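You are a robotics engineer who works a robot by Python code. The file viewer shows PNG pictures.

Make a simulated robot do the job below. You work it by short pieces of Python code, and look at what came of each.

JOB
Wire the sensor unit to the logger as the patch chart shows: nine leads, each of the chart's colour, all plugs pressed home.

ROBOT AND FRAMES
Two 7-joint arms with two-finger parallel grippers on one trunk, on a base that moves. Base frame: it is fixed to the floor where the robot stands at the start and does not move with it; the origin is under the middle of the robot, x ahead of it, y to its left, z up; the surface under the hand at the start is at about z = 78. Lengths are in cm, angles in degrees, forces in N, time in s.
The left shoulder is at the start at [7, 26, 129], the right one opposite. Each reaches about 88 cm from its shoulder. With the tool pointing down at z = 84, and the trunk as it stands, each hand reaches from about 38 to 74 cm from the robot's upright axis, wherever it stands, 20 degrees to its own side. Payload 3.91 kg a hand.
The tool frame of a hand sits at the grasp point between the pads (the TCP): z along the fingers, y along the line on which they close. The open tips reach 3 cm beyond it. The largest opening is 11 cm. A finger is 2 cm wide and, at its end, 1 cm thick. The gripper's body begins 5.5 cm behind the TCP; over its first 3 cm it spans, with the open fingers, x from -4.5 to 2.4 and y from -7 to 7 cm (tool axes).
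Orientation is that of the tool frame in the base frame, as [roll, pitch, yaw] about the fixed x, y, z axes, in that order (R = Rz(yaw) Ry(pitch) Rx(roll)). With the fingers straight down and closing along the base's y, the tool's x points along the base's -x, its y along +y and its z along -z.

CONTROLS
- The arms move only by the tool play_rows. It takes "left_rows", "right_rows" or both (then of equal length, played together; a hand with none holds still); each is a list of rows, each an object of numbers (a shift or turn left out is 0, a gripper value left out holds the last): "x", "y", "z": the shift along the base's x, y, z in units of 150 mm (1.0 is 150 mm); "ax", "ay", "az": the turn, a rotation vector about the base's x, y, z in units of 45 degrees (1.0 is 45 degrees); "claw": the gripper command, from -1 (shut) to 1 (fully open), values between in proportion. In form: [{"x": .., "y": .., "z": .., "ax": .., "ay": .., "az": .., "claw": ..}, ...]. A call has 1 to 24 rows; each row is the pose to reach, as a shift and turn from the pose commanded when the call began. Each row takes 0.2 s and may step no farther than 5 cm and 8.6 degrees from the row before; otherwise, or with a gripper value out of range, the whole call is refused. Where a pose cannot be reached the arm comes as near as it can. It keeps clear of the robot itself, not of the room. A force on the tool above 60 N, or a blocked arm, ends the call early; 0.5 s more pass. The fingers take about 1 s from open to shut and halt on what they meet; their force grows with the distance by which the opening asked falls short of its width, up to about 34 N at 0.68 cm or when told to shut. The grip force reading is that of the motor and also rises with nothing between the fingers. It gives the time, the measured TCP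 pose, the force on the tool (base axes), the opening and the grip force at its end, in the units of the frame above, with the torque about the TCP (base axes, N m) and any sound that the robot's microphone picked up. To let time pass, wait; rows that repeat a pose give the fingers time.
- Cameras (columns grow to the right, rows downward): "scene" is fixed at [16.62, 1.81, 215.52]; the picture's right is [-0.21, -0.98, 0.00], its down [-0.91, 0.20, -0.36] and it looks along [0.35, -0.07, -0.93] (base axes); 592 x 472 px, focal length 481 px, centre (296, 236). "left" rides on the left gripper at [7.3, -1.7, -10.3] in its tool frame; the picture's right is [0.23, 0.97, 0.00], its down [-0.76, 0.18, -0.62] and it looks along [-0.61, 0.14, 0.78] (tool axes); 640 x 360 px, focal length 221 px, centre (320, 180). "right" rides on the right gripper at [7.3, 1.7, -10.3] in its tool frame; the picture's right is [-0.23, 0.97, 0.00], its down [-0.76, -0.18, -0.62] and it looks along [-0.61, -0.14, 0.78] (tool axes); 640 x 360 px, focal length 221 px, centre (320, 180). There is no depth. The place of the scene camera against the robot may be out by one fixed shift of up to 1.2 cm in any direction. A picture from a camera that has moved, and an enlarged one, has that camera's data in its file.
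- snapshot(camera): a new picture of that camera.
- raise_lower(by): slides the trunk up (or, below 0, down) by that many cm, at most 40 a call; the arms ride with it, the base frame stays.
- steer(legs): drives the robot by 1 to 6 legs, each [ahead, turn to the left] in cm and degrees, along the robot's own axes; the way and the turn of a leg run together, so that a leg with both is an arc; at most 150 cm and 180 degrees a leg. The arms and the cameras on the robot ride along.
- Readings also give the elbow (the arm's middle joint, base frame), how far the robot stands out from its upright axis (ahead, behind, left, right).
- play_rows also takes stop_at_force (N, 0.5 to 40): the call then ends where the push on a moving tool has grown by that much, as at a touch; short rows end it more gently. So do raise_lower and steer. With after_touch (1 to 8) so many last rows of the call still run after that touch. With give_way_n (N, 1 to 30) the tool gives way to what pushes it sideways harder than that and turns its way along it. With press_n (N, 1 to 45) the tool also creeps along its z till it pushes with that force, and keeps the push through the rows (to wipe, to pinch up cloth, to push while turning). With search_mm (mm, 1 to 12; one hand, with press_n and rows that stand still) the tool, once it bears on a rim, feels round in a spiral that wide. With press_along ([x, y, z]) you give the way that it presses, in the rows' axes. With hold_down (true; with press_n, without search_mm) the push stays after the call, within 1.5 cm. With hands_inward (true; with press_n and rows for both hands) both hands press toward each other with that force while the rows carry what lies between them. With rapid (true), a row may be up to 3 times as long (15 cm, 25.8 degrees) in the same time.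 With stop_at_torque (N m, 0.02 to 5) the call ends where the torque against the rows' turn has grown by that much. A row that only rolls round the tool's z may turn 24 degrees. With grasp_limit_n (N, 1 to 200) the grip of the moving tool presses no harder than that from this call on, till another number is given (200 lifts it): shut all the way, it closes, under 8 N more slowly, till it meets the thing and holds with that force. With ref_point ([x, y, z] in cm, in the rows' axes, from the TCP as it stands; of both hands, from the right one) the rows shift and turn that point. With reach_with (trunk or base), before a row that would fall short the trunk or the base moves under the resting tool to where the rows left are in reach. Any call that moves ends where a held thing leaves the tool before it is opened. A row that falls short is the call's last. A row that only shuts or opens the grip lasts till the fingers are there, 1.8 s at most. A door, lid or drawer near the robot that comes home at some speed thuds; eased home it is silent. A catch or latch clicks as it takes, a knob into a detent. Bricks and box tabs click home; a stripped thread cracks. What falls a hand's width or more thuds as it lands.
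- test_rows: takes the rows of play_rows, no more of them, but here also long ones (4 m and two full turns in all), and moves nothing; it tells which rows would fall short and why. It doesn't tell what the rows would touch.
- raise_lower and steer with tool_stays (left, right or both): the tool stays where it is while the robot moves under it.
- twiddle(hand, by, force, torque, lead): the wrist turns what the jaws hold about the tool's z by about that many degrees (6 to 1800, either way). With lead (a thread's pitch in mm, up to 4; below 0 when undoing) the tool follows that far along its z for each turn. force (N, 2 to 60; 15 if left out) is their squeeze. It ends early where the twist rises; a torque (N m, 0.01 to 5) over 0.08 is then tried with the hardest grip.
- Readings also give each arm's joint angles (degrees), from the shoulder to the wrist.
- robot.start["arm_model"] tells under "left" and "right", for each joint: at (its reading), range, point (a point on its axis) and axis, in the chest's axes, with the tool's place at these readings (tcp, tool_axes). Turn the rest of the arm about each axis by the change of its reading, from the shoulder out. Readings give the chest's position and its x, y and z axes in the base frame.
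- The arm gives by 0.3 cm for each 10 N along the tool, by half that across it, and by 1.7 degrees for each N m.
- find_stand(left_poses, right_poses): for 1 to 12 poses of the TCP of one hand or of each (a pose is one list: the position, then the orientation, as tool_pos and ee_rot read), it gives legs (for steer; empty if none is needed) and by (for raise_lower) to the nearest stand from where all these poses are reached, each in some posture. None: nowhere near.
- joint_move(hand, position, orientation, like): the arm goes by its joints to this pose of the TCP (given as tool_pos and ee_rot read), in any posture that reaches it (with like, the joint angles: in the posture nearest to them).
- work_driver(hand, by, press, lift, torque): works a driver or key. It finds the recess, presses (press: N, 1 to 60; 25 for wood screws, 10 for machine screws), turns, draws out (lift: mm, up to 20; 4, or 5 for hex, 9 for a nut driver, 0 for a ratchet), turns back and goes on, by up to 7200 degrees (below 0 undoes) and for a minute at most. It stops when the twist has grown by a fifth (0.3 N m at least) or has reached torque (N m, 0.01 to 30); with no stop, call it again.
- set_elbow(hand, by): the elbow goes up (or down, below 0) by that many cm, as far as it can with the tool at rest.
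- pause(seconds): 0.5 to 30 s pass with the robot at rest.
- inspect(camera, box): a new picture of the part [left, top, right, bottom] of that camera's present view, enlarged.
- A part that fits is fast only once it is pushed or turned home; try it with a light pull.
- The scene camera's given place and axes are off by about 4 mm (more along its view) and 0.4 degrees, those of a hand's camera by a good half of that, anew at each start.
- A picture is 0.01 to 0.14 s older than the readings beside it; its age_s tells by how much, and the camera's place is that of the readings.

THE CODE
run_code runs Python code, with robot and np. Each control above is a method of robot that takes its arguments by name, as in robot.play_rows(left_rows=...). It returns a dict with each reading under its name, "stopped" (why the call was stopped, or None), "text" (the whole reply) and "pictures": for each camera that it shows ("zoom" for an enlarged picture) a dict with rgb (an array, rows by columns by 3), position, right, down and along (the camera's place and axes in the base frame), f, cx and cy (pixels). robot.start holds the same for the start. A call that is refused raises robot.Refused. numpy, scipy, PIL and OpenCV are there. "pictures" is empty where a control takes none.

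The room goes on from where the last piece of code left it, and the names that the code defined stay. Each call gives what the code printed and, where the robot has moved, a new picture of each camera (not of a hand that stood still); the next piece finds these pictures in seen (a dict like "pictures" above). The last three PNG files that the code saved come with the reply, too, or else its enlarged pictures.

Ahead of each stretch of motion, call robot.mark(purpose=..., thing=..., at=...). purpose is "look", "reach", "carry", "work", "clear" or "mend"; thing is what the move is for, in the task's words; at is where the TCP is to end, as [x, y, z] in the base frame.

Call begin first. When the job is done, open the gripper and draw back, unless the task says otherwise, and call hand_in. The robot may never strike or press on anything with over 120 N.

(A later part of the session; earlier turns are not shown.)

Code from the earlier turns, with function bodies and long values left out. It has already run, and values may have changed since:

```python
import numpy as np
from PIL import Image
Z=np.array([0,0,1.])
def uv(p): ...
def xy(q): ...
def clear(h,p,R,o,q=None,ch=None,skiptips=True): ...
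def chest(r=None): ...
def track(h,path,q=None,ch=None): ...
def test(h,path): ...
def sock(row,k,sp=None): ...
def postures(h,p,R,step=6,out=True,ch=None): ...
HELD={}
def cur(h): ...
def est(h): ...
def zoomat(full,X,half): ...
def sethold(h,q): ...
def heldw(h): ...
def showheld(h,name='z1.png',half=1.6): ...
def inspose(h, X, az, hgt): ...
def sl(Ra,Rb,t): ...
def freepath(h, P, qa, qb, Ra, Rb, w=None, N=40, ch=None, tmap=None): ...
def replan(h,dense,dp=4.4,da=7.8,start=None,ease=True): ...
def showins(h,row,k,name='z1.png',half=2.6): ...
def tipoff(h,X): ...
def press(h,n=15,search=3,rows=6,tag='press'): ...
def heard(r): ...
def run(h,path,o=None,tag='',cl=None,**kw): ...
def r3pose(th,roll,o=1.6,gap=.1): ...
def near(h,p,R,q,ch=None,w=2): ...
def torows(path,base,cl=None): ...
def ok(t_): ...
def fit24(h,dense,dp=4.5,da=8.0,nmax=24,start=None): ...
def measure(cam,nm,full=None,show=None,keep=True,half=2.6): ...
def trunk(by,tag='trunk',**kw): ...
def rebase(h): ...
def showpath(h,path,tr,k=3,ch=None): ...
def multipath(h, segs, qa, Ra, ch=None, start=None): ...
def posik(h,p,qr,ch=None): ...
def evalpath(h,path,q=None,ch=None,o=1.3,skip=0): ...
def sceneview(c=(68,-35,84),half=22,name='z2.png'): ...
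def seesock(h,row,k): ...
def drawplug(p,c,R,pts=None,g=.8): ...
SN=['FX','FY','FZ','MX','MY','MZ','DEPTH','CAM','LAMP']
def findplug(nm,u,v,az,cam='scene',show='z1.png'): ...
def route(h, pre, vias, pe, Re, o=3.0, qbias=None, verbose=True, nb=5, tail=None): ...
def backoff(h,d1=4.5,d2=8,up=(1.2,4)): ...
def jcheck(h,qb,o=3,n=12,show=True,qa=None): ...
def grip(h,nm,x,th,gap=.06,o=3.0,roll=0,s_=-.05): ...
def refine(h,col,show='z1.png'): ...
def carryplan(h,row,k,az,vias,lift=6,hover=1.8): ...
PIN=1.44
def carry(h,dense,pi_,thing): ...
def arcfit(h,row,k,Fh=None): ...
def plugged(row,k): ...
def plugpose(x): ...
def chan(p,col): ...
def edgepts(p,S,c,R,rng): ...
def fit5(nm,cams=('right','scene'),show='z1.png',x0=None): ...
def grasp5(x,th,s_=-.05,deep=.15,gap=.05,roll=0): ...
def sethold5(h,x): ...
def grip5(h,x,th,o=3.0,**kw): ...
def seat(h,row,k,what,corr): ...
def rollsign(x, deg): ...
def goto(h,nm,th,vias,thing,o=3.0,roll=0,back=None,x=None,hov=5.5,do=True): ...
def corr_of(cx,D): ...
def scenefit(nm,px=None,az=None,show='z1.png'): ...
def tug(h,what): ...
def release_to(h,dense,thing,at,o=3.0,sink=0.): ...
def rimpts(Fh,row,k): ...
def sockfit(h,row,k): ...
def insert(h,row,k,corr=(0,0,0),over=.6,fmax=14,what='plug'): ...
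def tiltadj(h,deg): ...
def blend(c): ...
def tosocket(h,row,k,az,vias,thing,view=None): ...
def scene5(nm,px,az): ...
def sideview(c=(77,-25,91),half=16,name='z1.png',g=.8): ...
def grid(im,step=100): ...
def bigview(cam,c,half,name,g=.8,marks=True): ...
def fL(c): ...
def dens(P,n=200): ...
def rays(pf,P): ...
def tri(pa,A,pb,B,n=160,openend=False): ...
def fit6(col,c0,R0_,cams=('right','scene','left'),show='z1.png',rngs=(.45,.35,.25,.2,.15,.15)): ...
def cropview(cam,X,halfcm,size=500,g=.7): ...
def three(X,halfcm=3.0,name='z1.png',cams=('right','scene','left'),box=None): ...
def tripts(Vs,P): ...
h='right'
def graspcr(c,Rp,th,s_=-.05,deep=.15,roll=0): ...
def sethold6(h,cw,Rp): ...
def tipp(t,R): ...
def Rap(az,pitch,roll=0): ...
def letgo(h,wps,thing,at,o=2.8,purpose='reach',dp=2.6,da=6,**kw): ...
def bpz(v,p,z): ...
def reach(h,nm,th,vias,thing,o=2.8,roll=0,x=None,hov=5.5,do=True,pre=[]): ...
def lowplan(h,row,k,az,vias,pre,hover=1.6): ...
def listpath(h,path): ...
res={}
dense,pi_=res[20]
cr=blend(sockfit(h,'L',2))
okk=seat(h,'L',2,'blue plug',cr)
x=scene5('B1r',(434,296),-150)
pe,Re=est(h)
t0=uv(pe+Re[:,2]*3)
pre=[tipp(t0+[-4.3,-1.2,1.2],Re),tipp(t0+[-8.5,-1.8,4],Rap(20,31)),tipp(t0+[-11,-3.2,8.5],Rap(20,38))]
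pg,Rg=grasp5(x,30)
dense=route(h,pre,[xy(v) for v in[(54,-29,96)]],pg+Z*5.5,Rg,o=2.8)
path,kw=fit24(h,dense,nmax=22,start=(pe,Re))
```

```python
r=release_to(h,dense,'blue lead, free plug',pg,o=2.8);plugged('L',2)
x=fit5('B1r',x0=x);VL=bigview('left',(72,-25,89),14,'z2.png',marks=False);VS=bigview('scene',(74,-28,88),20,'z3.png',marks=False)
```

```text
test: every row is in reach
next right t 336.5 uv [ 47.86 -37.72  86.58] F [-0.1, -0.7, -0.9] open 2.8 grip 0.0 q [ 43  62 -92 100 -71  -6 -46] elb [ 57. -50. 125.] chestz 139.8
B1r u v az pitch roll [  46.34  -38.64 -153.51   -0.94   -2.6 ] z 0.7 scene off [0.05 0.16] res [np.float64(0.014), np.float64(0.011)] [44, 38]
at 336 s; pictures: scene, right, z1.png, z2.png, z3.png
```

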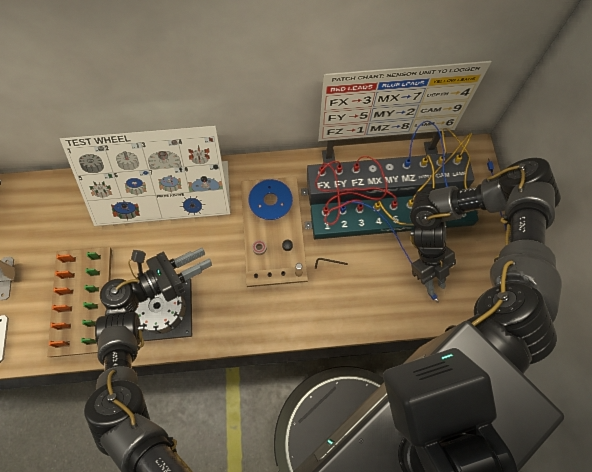

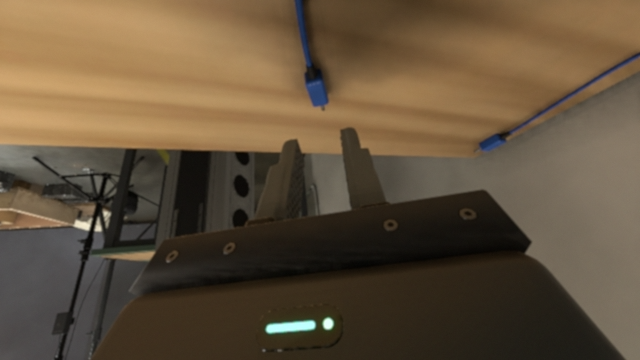

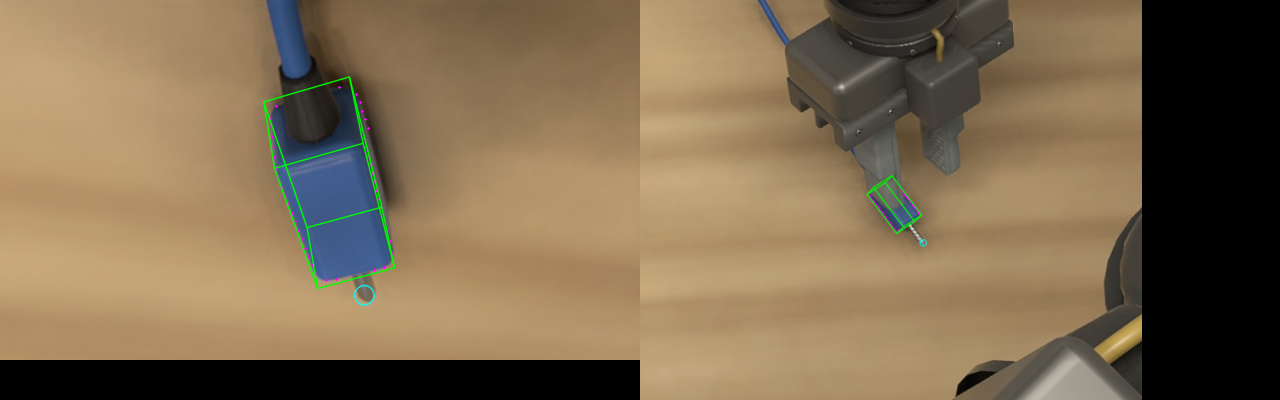

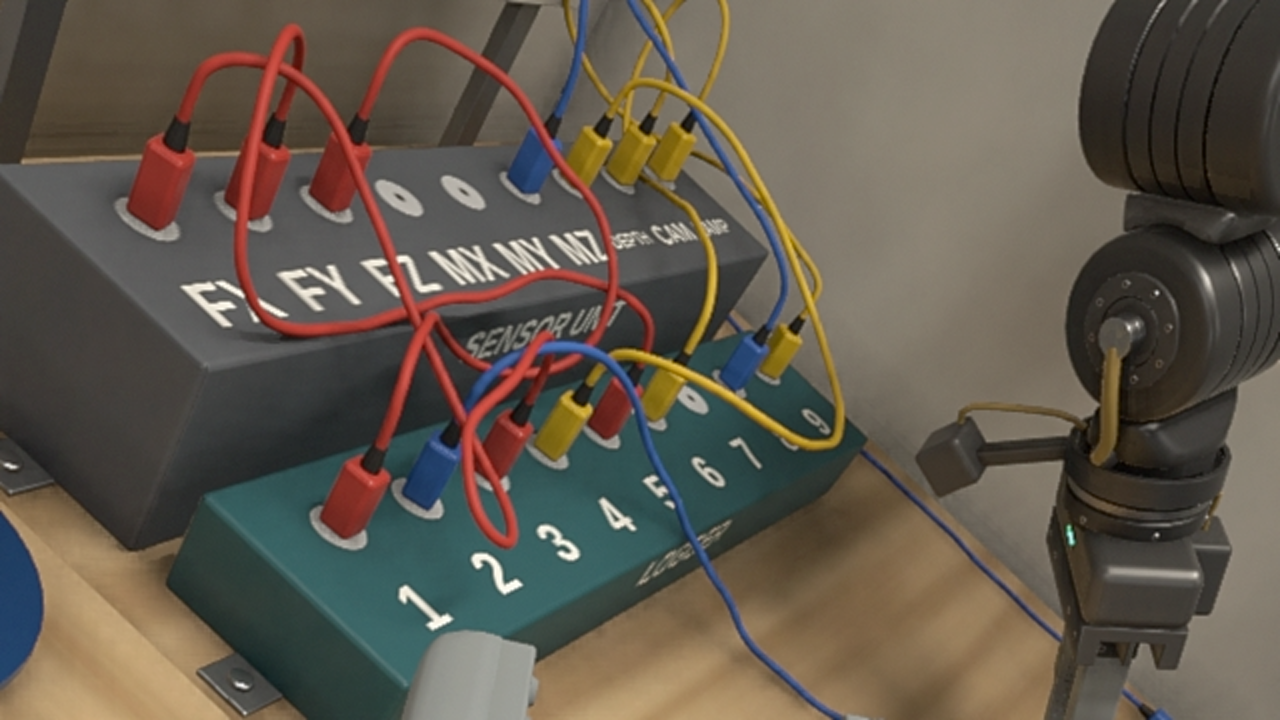

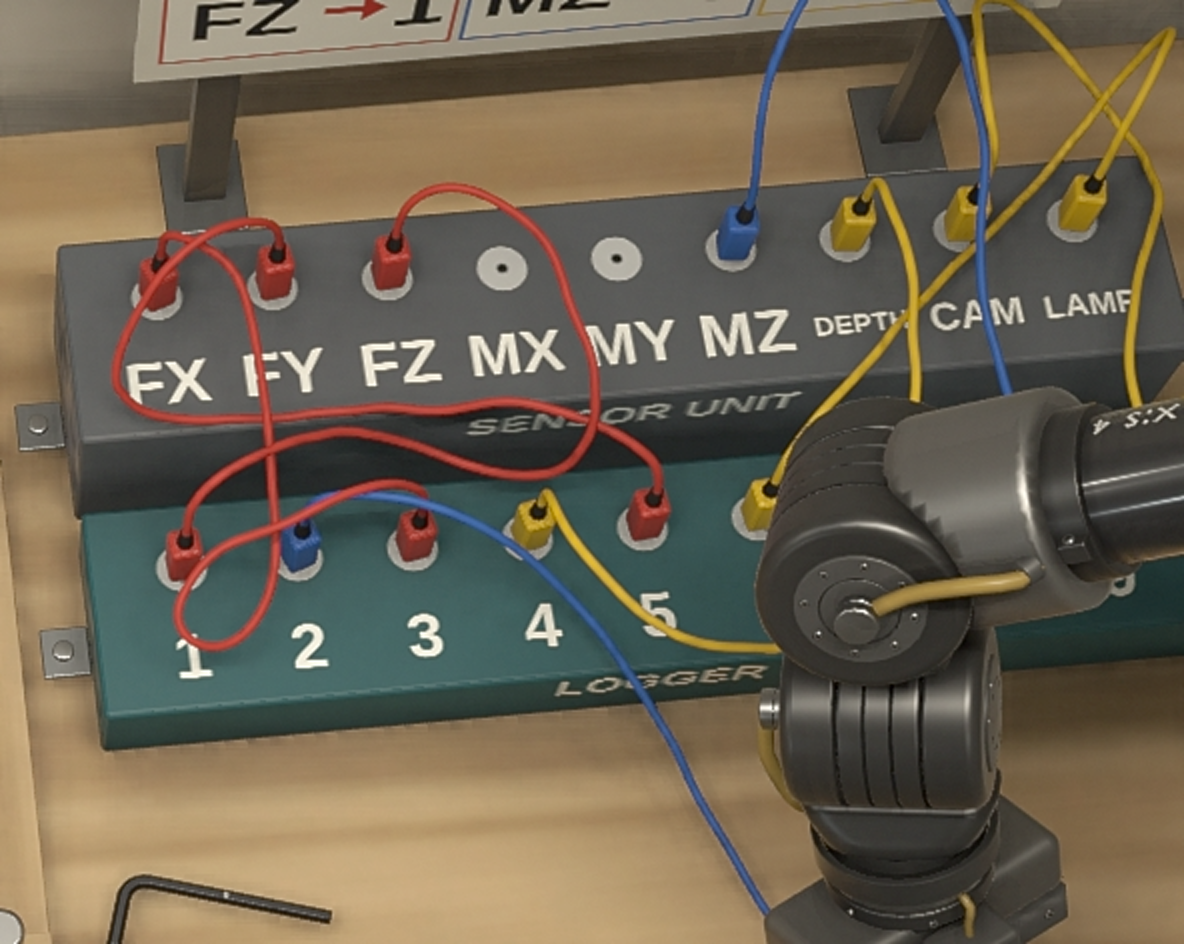

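```python
x[3]=x[4]=0
r=grip5(h,x,30,o=2.8);refine(h,'B',show='z3.png')
if 1.24<r['right_opening']<1.34:
  res={}
  for az in(0,6):
    dense,pi_,Ri=carryplan(h,'S',5,az,[(51,-37,90),(64,-34.5,99),(77.5,-31.6,98.5)])
    path,kw=fit24(h,dense);listpath(h,path);t_=test(h,path+[inspose(h,sock('S',5),az,0)]);res[az]=(dense,pi_)
```

```text
rows 4 clear 3.0 table @3 ikerr 0.02 margins [105  80  53  46  14 107 121] qend [ 39  57 -94  89 -65  -7 -51] elbow end [ 56. -48. 122.] min v -49.0 min z 122.0
test: every row is in reach
grip right t 338.6 uv [ 47.9  -37.97  81.2 ] F [0.2, 0.0, 0.0] open 1.29 grip 34.1 q [ 39  57 -93  88 -66  -6 -52] elb [ 56. -47. 121.] chestz 139.8
held c [-0.09  0.    2.92] tilt 31.0
edges [(1, -0.35, np.float64(-0.04)), (1, -0.25, np.float64(-0.04)), (1, 0.25, np.float64(-0.02)), (1, 0.35, np.float64(-0.13)), (-1, -0.42, np.float64(0.05)), (-1, 0.42, np.float64(0.05))]
shift along -0.02 up -0.04 (size 0.00) c [-0.05  0.    2.94]
seat clear (np.float64(0.4265722958391365), 'sensor') [ 82.69 -30.94  92.72]
turn cost 14 rows 14 margin 16 err 0.0 elbow v -56 z 123 clear 2.7 pS6 [ 39  63 -93  87  24 -54 -79]
joint cost 18 rows 15 margin 16 err 0.0 elbow v -61 z 123 clear 2.7 pS6 [ 36  62 -88  87  24 -53 -81]
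joint cost 18 rows 15 margin 16 err 0.0 elbow v -61 z 123 clear 2.7 pS6 [ 35  62 -87  87  24 -53 -82]
joint cost 19 rows 16 margin 16 err 0.0 elbow v -61 z 123 clear 2.7 pS6 [ 34  62 -86  87  24 -53 -83]
joint cost 20 rows 17 margin 16 err 0.0 elbow v -61 z 123 clear 2.7 pS6 [ 34  62 -85  87  24 -53 -83]
joint cost 20 rows 18 margin 16 err 0.0 elbow v -61 z 123 clear 2.7 pS6 [ 32  62 -83  87  24 -53 -84]
[ 46.4 -38.6  81.2] z [-0.4 -0.2 -0.9] x [ 0.8  0.4 -0.5] cam [ 60. -34.  89.] [ 40  60 -92  95 -68  -8 -49] 5.5 table
[ 48.2 -38.   84.4] z [-0.3 -0.2 -0.9] x [ 0.8  0.4 -0.4] cam [ 60. -34.  94.] [ 42  65 -90 106 -68 -14 -42] 9.0 table
[ 50.5 -37.4  87.3] z [-0.2 -0.1 -1. ] x [ 0.9  0.4 -0.3] cam [ 61. -34.  99.] [ 44  70 -89 113 -67 -20 -37] 12.0 table
[ 53.3 -36.8  89.9] z [-0.1 -0.1 -1. ] x [ 0.9  0.3 -0.1] cam [ 63. -34. 103.] [ 46  73 -87 119 -68 -25 -33] 11.0 wall
[ 56.6 -36.1  92.6] z [ 0.  -0.1 -1. ] x [1.  0.3 0. ] cam [ 64. -34. 107.] [ 49  76 -85 123 -68 -29 -30] 10.0 wall
[ 60.1 -35.5  94.8] z [ 0.2 -0.1 -1. ] x [1.  0.3 0.1] cam [ 66. -34. 110.] [ 51  78 -84 124 -68 -34 -28] 9.4 wall
[ 63.8 -34.8  96. ] z [ 0.3 -0.  -1. ] x [0.9 0.2 0.3] cam [ 68. -34. 112.] [ 51  79 -83 124 -64 -39 -29] 9.0 wall
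[ 67.6 -34.   96.3] z [ 0.4 -0.  -0.9] x [0.9 0.2 0.4] cam [ 69. -34. 112.] [ 50  79 -82 121 -57 -46 -33] 9.0 wall
[ 71.7 -33.1  96.4] z [ 0.5  0.  -0.8] x [0.8 0.2 0.5] cam [ 71. -34. 113.] [ 48  78 -82 117 -46 -51 -40] 9.1 pL5
[ 75.8 -32.2  96.4] z [ 0.6  0.  -0.8] x [0.8 0.1 0.6] cam [ 73. -33. 112.] [ 46  76 -83 112 -31 -55 -50] 8.8 pL5
[ 79.4 -31.6  96.5] z [ 0.7  0.  -0.7] x [0.7 0.1 0.7] cam [ 75. -33. 112.] [ 44  74 -85 108 -11 -58 -63] 7.7 pS6
[ 82.4 -31.3  95.3] z [ 0.8  0.  -0.6] x [0.6 0.  0.8] cam [ 76. -33. 110.] [ 41  70 -90 100  13 -59 -76] 5.0 pS6
[ 84.5 -31.   92.5] z [ 0.9 -0.  -0.5] x [ 0.5 -0.   0.9] cam [ 77. -33. 107.] [ 40  64 -93  91  25 -56 -80] 2.8 pS6
[ 85.3 -30.9  91.2] z [ 0.9 -0.  -0.5] x [ 0.5 -0.   0.9] cam [ 77. -33. 105.] [ 39  63 -93  87  24 -54 -79] 2.7 pS6
test: every row is in reach
seat clear (np.float64(0.4265722958391365), 'sensor') [ 82.71 -31.2   92.72]
turn cost 14 rows 14 margin 16 err 0.0 elbow v -57 z 123 clear 2.6 pS6 [ 36  64 -90  86  26 -46 -84]
joint cost 18 rows 15 margin 16 err 0.0 elbow v -61 z 123 clear 2.6 pS6 [ 34  64 -88  86  26 -46 -85]
joint cost 18 rows 15 margin 16 err 0.0 elbow v -61 z 123 clear 2.6 pS6 [ 34  64 -87  86  25 -46 -85]
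joint cost 19 rows 16 margin 16 err 0.0 elbow v -61 z 123 clear 2.6 pS6 [ 33  64 -86  86  25 -46 -86]
joint cost 19 rows 17 margin 16 err 0.0 elbow v -61 z 123 clear 2.6 pS6 [ 32  64 -85  86  25 -46 -86]
joint cost 21 rows 19 margin 16 err 0.0 elbow v -61 z 123 clear 2.6 pS6 [ 32  64 -84  86  25 -45 -86]
[ 46.4 -38.6  81.1] z [-0.4 -0.2 -0.9] x [ 0.8  0.4 -0.5] cam [ 60. -34.  89.] [ 40  60 -92  95 -68  -8 -49] 5.4 table
[ 48.2 -38.   84.4] z [-0.3 -0.2 -0.9] x [ 0.8  0.4 -0.4] cam [ 60. -34.  94.] [ 42  65 -90 106 -67 -14 -43] 9.0 table
[ 50.5 -37.4  87.2] z [-0.2 -0.1 -1. ] x [ 0.9  0.4 -0.3] cam [ 61. -34.  99.] [ 44  70 -89 113 -67 -20 -38] 12.1 table
[ 53.3 -36.7  89.9] z [-0.1 -0.1 -1. ] x [ 0.9  0.4 -0.1] cam [ 63. -34. 103.] [ 46  74 -87 119 -66 -25 -35] 10.7 wall
[ 56.5 -36.1  92.6] z [ 0.  -0.1 -1. ] x [0.9 0.3 0. ] cam [ 64. -34. 107.] [ 48  77 -85 123 -66 -29 -33] 9.6 wall
[ 60.1 -35.4  94.8] z [ 0.2 -0.  -1. ] x [0.9 0.3 0.1] cam [ 66. -34. 110.] [ 50  79 -83 124 -64 -33 -33] 8.7 wall
[ 63.8 -34.7  96. ] z [ 0.3  0.  -1. ] x [0.9 0.3 0.3] cam [ 68. -34. 112.] [ 50  80 -82 124 -60 -38 -36] 8.2 wall
[ 67.6 -33.9  96.3] z [ 0.4  0.  -0.9] x [0.9 0.2 0.4] cam [ 69. -34. 112.] [ 49  81 -82 121 -50 -44 -41] 8.1 wall
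[ 71.7 -32.9  96.4] z [ 0.5  0.1 -0.8] x [0.8 0.2 0.5] cam [ 71. -34. 113.] [ 47  80 -83 117 -38 -48 -49] 8.2 wall
[ 75.8 -32.   96.4] z [ 0.6  0.1 -0.8] x [0.8 0.2 0.6] cam [ 73. -33. 112.] [ 44  78 -83 112 -22 -51 -59] 8.7 wall
[ 79.4 -31.4  96.5] z [ 0.7  0.1 -0.7] x [0.7 0.1 0.7] cam [ 75. -33. 112.] [ 42  76 -85 108  -4 -53 -71] 7.6 pS6
[ 82.4 -31.1  95.3] z [ 0.8  0.1 -0.6] x [0.6 0.1 0.8] cam [ 76. -33. 110.] [ 38  72 -88 100  17 -52 -82] 5.0 pS6
[ 84.5 -30.9  92.5] z [ 0.9  0.1 -0.5] x [0.5 0.1 0.9] cam [ 77. -34. 107.] [ 36  66 -90  90  26 -48 -85] 2.8 pS6
[ 85.3 -30.9  91.2] z [ 0.9  0.1 -0.5] x [0.5 0.1 0.9] cam [ 78. -34. 105.] [ 36  64 -90  86  26 -46 -84] 2.6 pS6
test: every row is in reach
at 339 s; pictures: scene, right, z3.png
```

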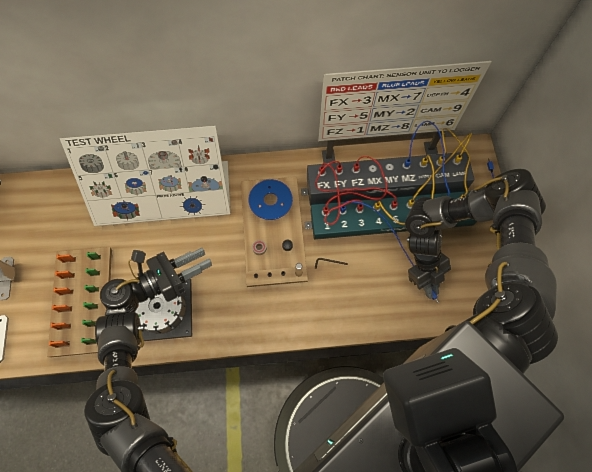

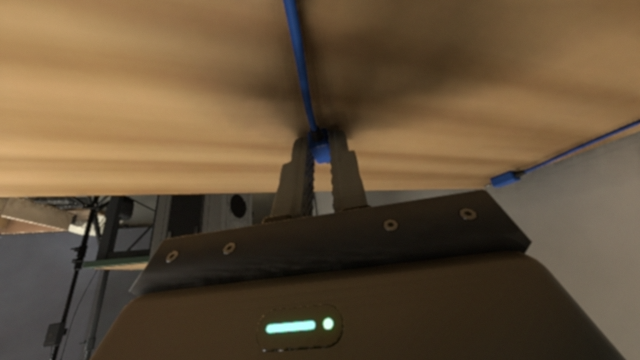

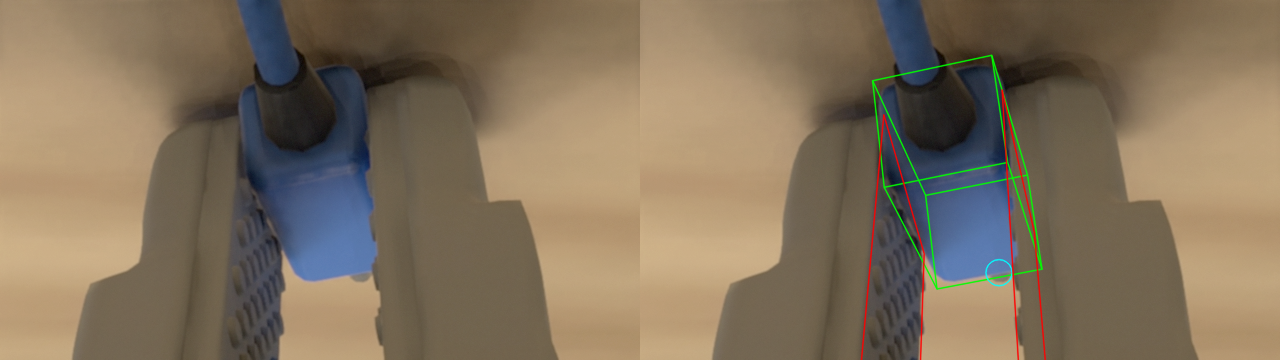

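```python
dense,pi_=res[0]
r=carry(h,dense,pi_,'blue plug to sensor socket MY')
refine(h,'B',show='z3.png');cr=blend(sockfit(h,'S',5));print(cr);showins(h,'S',5,'z3.png')
VL=bigview('left',(77,-26,92),13,'z1.png',marks=False);VS=bigview('scene',(77,-29,88),18,'z2.png',marks=False)
```

```text
rows 14 clear 2.7 pS6 @13 ikerr 0.02 margins [105  68  54  20  16  56  92] qend [ 39  63 -93  87  24 -54 -79] elbow end [ 56. -50. 124.] min v -56.0 min z 123.0
test: every row is in reach
carry right t 341.9 uv [ 82.72 -31.01  92.57] F [0.4, 0.5, -0.9] open 1.29 grip 33.8 q [ 39  63 -92  86  22 -53 -78] elb [ 56. -51. 124.] chestz 139.9
edges [(1, -0.35, np.float64(0.01)), (1, -0.25, np.float64(0.01)), (1, 0.25, np.float64(0.01)), (1, 0.35, np.float64(-0.14)), (-1, -0.42, np.float64(0.0)), (-1, 0.42, np.float64(0.0))]
shift along 0.00 up -0.00 (size -0.00) c [-0.05  0.    2.94]
  socket S5 seen - model [ 0.09  0.15 -0.15  1.1 ] from [(3, 35), (4, 36), (5, 20), (6, 36), (7, 37)]
[ 0.01  0.08 -0.03]
tip - socket [-0.05  0.01  1.7 ] axis [-0.01  0.   -1.  ]
at 342 s; pictures: scene, right, z3.png, z1.png, z2.png
```

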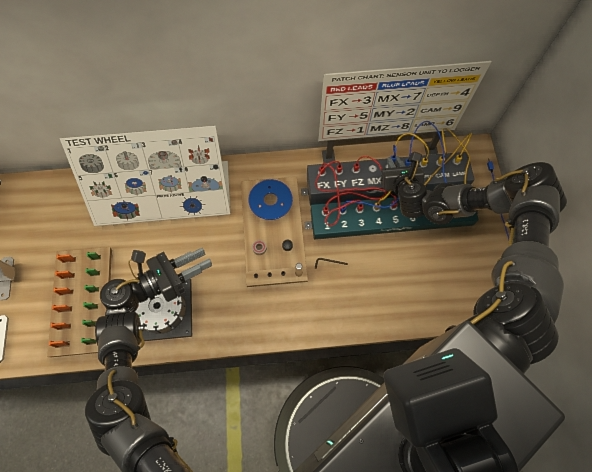

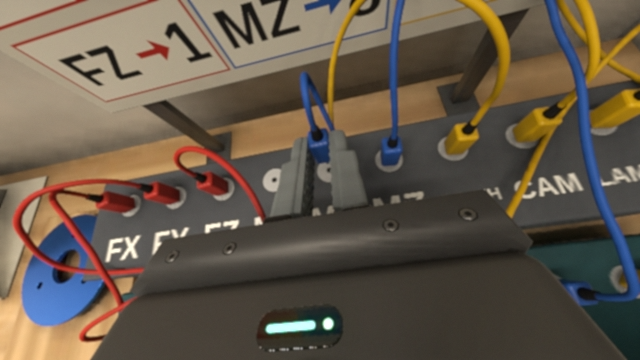

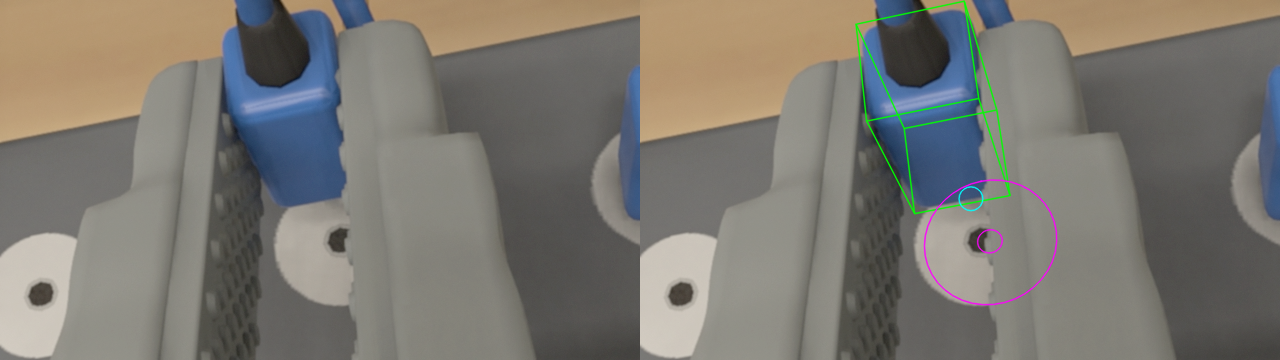

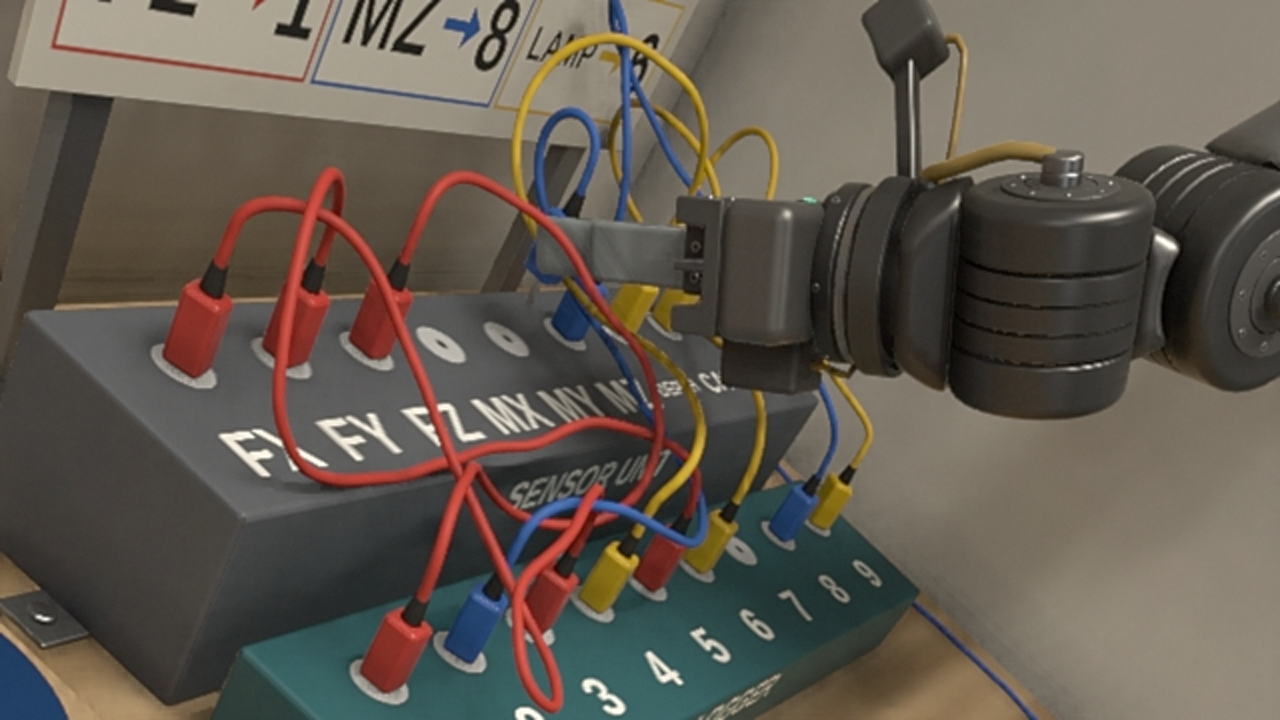

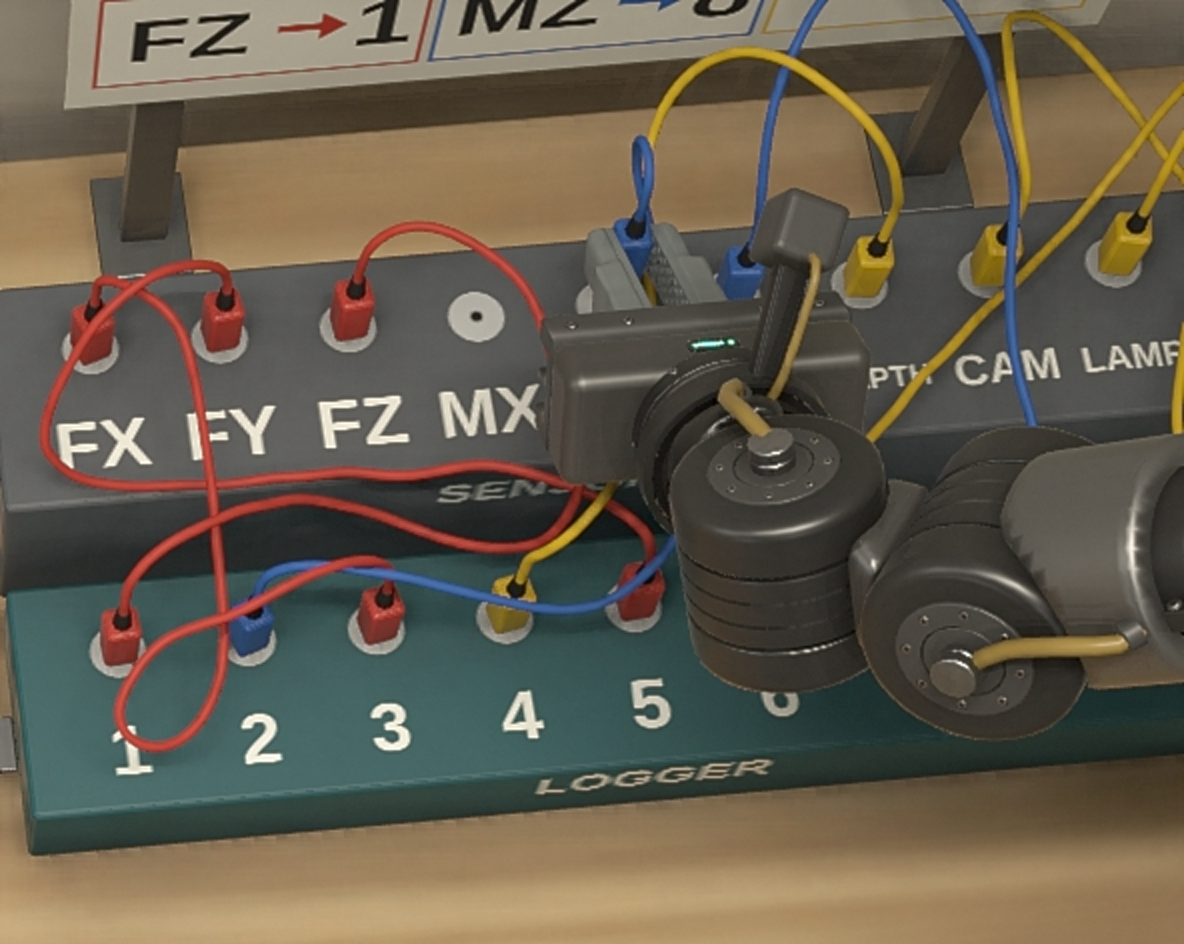

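```python
Vs=three(xy((84.5,-31.5,90)),halfcm=4.5,name='z1.png')
Vs2=[cropview('left',xy((84,-31.5,90.5)),5.5,size=900),cropview('scene',xy((84.5,-31.5,91)),5.5,size=900)]
Image.fromarray(Vs2[0]['rgb']).save('z2.png');Image.fromarray(Vs2[1]['rgb']).save('z3.png')
```

```text
at 342 s; pictures: z1.png, z2.png, z3.png
```

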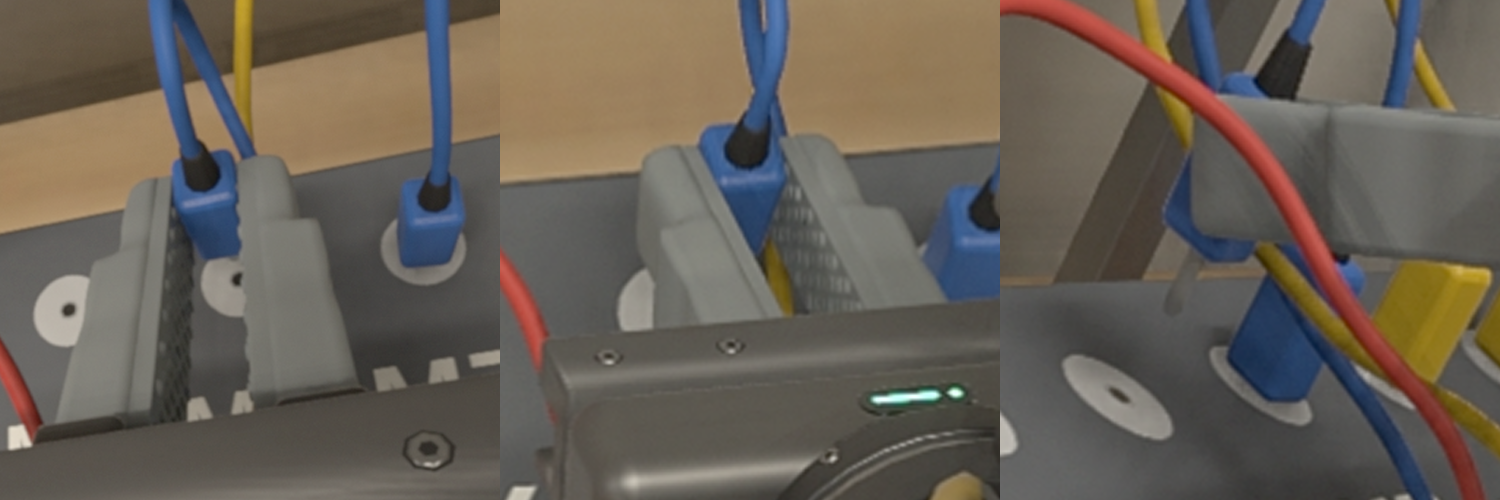

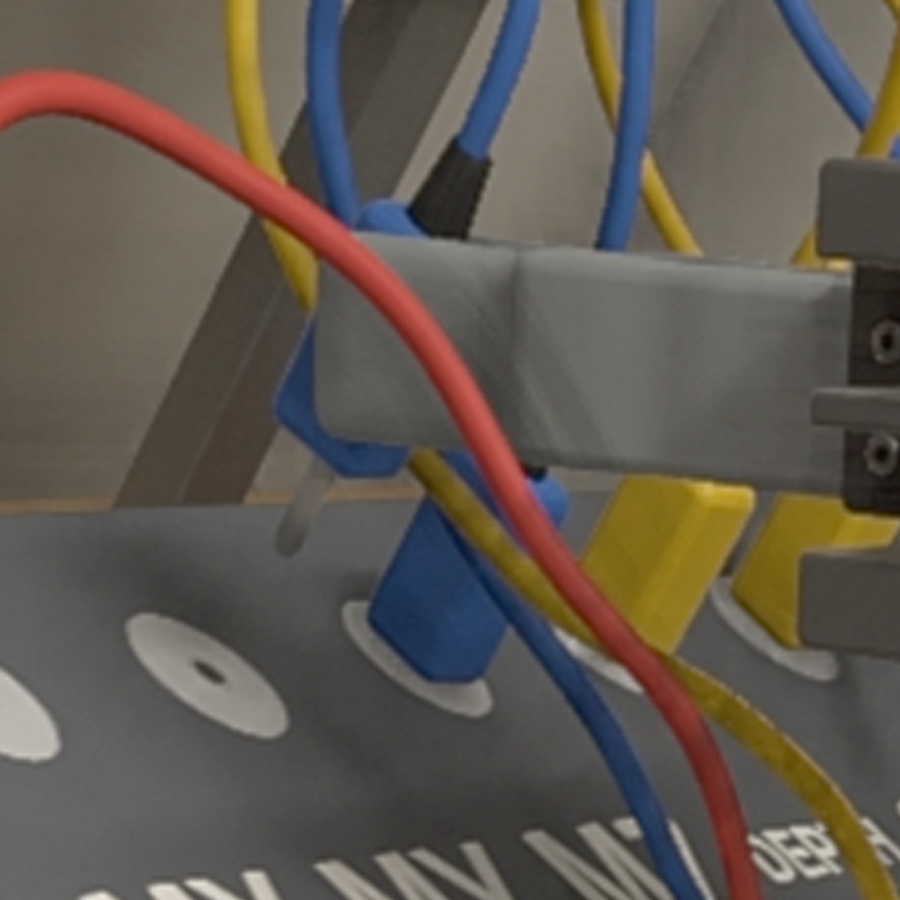

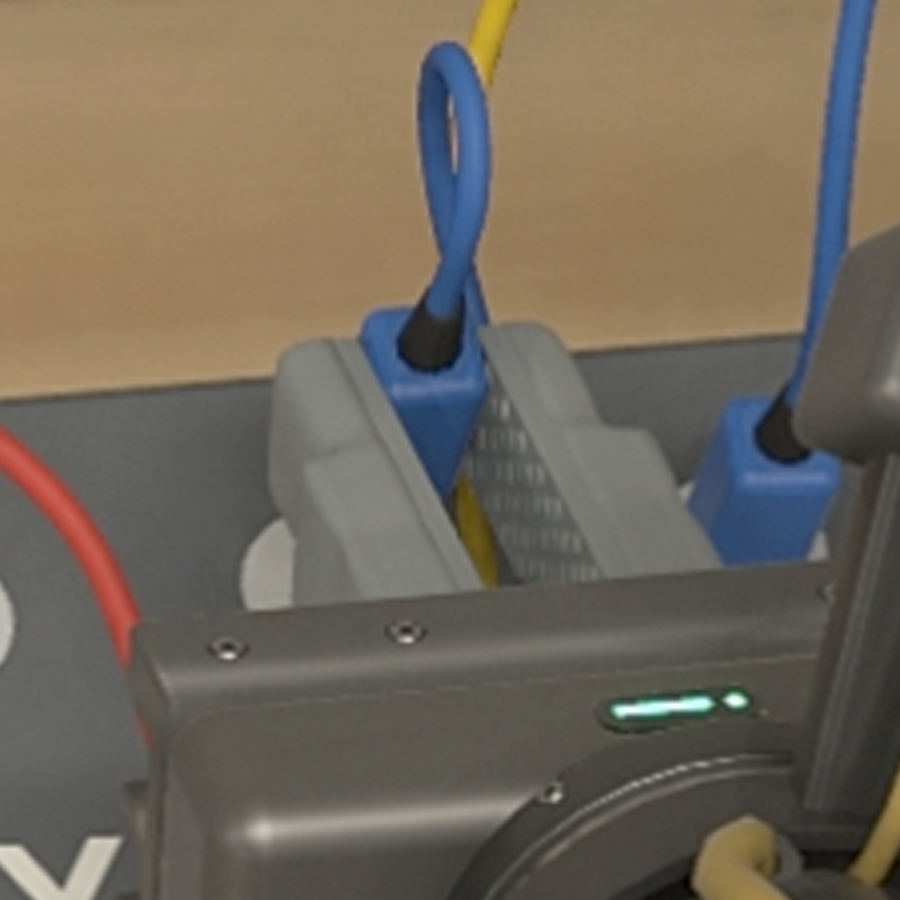

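```python
def insert2(h,row,k,corr,zto,what,fmax=14):
    X=sock(row,k)+xy(np.r_[corr,0][:3]);d=tipoff(h,X);p0,R0_=cur(h);lat=d*[1,1,0];H=d[2]
    if H>.4:
        zs=list(np.linspace(H,.35,max(1,int(np.ceil((H-.35)/.5)))+1)[1:])+[.1,-.15]+list(np.linspace(-.45,zto,max(2,int(round((-.45-zto)/.27))+1)))
        path=[(p0-lat*min(1,(H-z)/max(H-.6,.2))+Z*(z-H),R0_) for z in zs]
    else: path=[(p0+Z*(z-H),R0_) for z in np.linspace(H,zto,max(2,int(round((H-zto)/.25))+1))[1:]]
    robot.mark(purpose='work',thing='%s into %s'%(what,('logger socket %d'%k) if row=='L' else 'sensor socket '+SN[k-1]),at=(p0-d-Z*PIN).tolist())
    r=run(h,path,tag='insert',stop_at_force=fmax);print('tip',uv(tipoff(h,X)),'torque',r[h+'_ft_torque']);return r
cr=cr+[0,.02,0]
r=insert2(h,'S',5,cr,-.7,'blue plug')
Vs=three(xy((84.8,-31.3,88)),halfcm=3.5,name='z1.png')
Image.fromarray(cropview('left',xy((84,-31.5,88.5)),5,size=900)['rgb']).save('z2.png')
```

```text
insert right t 344.0 uv [ 82.89 -30.77  90.32] F [-0.7, -0.7, 2.7] open 1.29 grip 34.5 q [ 37  60 -93  82  23 -51 -78] elb [ 56. -49. 123.] chestz 139.9
tip [ 0.05 -0.   -0.61] torque [-0.04, -0.02, -0.03]
at 344 s; pictures: scene, right, z1.png, z2.png
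```

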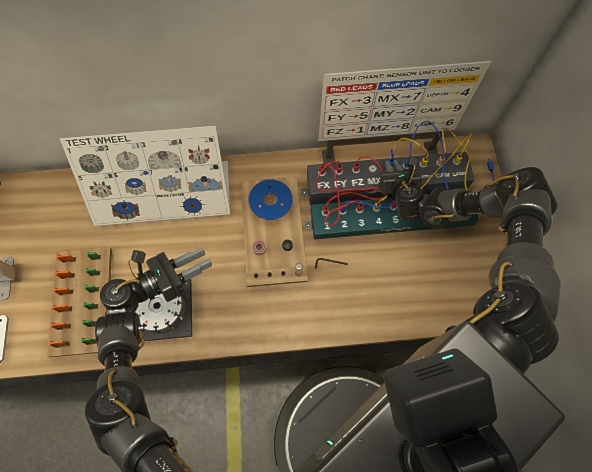

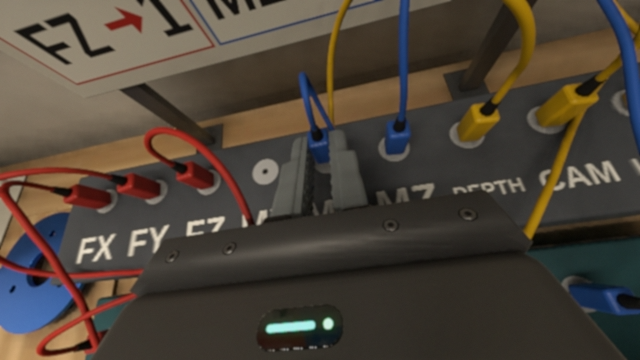

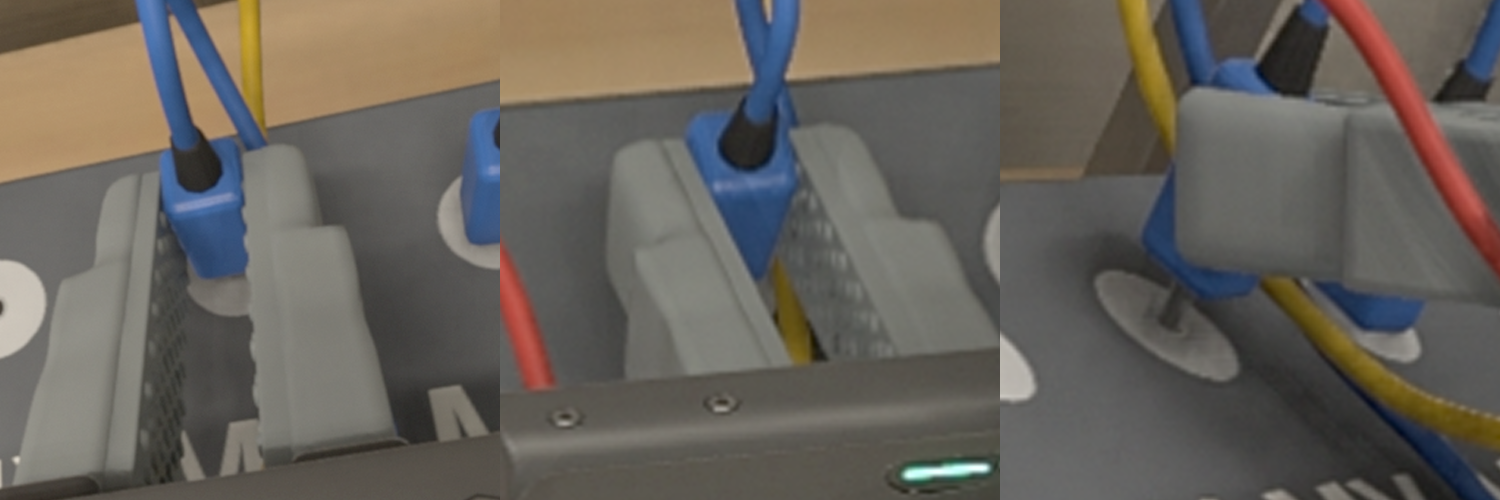

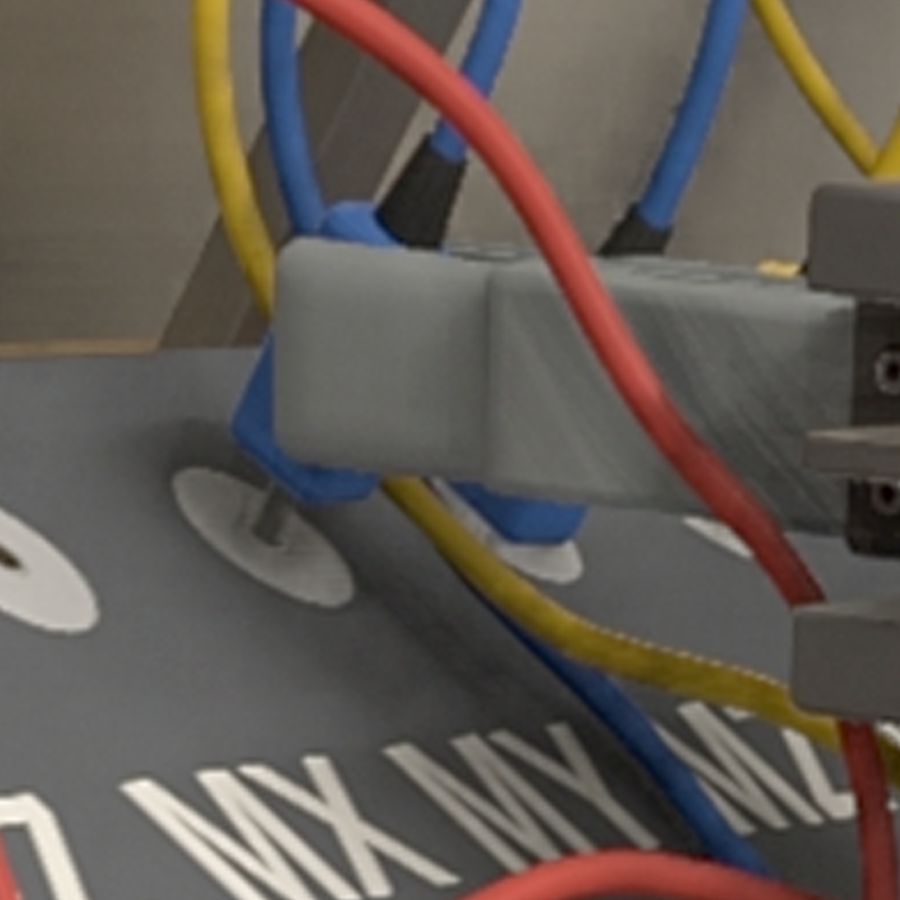

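```python
r=insert2(h,'S',5,cr,-PIN-.6,'blue plug')
if any('snap' in s for s in heard(r)): tug(h,'blue plug in sensor socket MY')
else: print('NO SNAP')
Vs=three(xy((84.8,-31.3,88)),halfcm=3.5,name='z3.png')
VL=bigview('left',(79,-29,91),11,'z1.png',marks=False);VS=bigview('scene',(78,-31,88),16,'z2.png',marks=False)
```

```text
insert right t 345.5 uv [ 82.85 -30.95  89.45] F [-1.0, -3.1, 13.7] open 1.29 grip 34.1 q [ 38  58 -95  79  25 -50 -77] elb [ 56. -48. 122.] chestz 139.94
   ['heard: snap']
  off target by [ 0.09 -0.11  0.59] 0.3
tip [ 0.13 -0.09 -1.42] torque [-0.11, -0.29, -0.06]
tug right t 346.4 uv [ 82.76 -30.83  89.58] F [0.1, -0.2, -4.4] open 1.29 grip 33.8 q [ 38  59 -94  80  23 -50 -76] elb [ 56. -49. 123.] chestz 139.92
  rose by 0.21 asked 0.92
at 346 s; pictures: scene, right, z3.png, z1.png, z2.png
```

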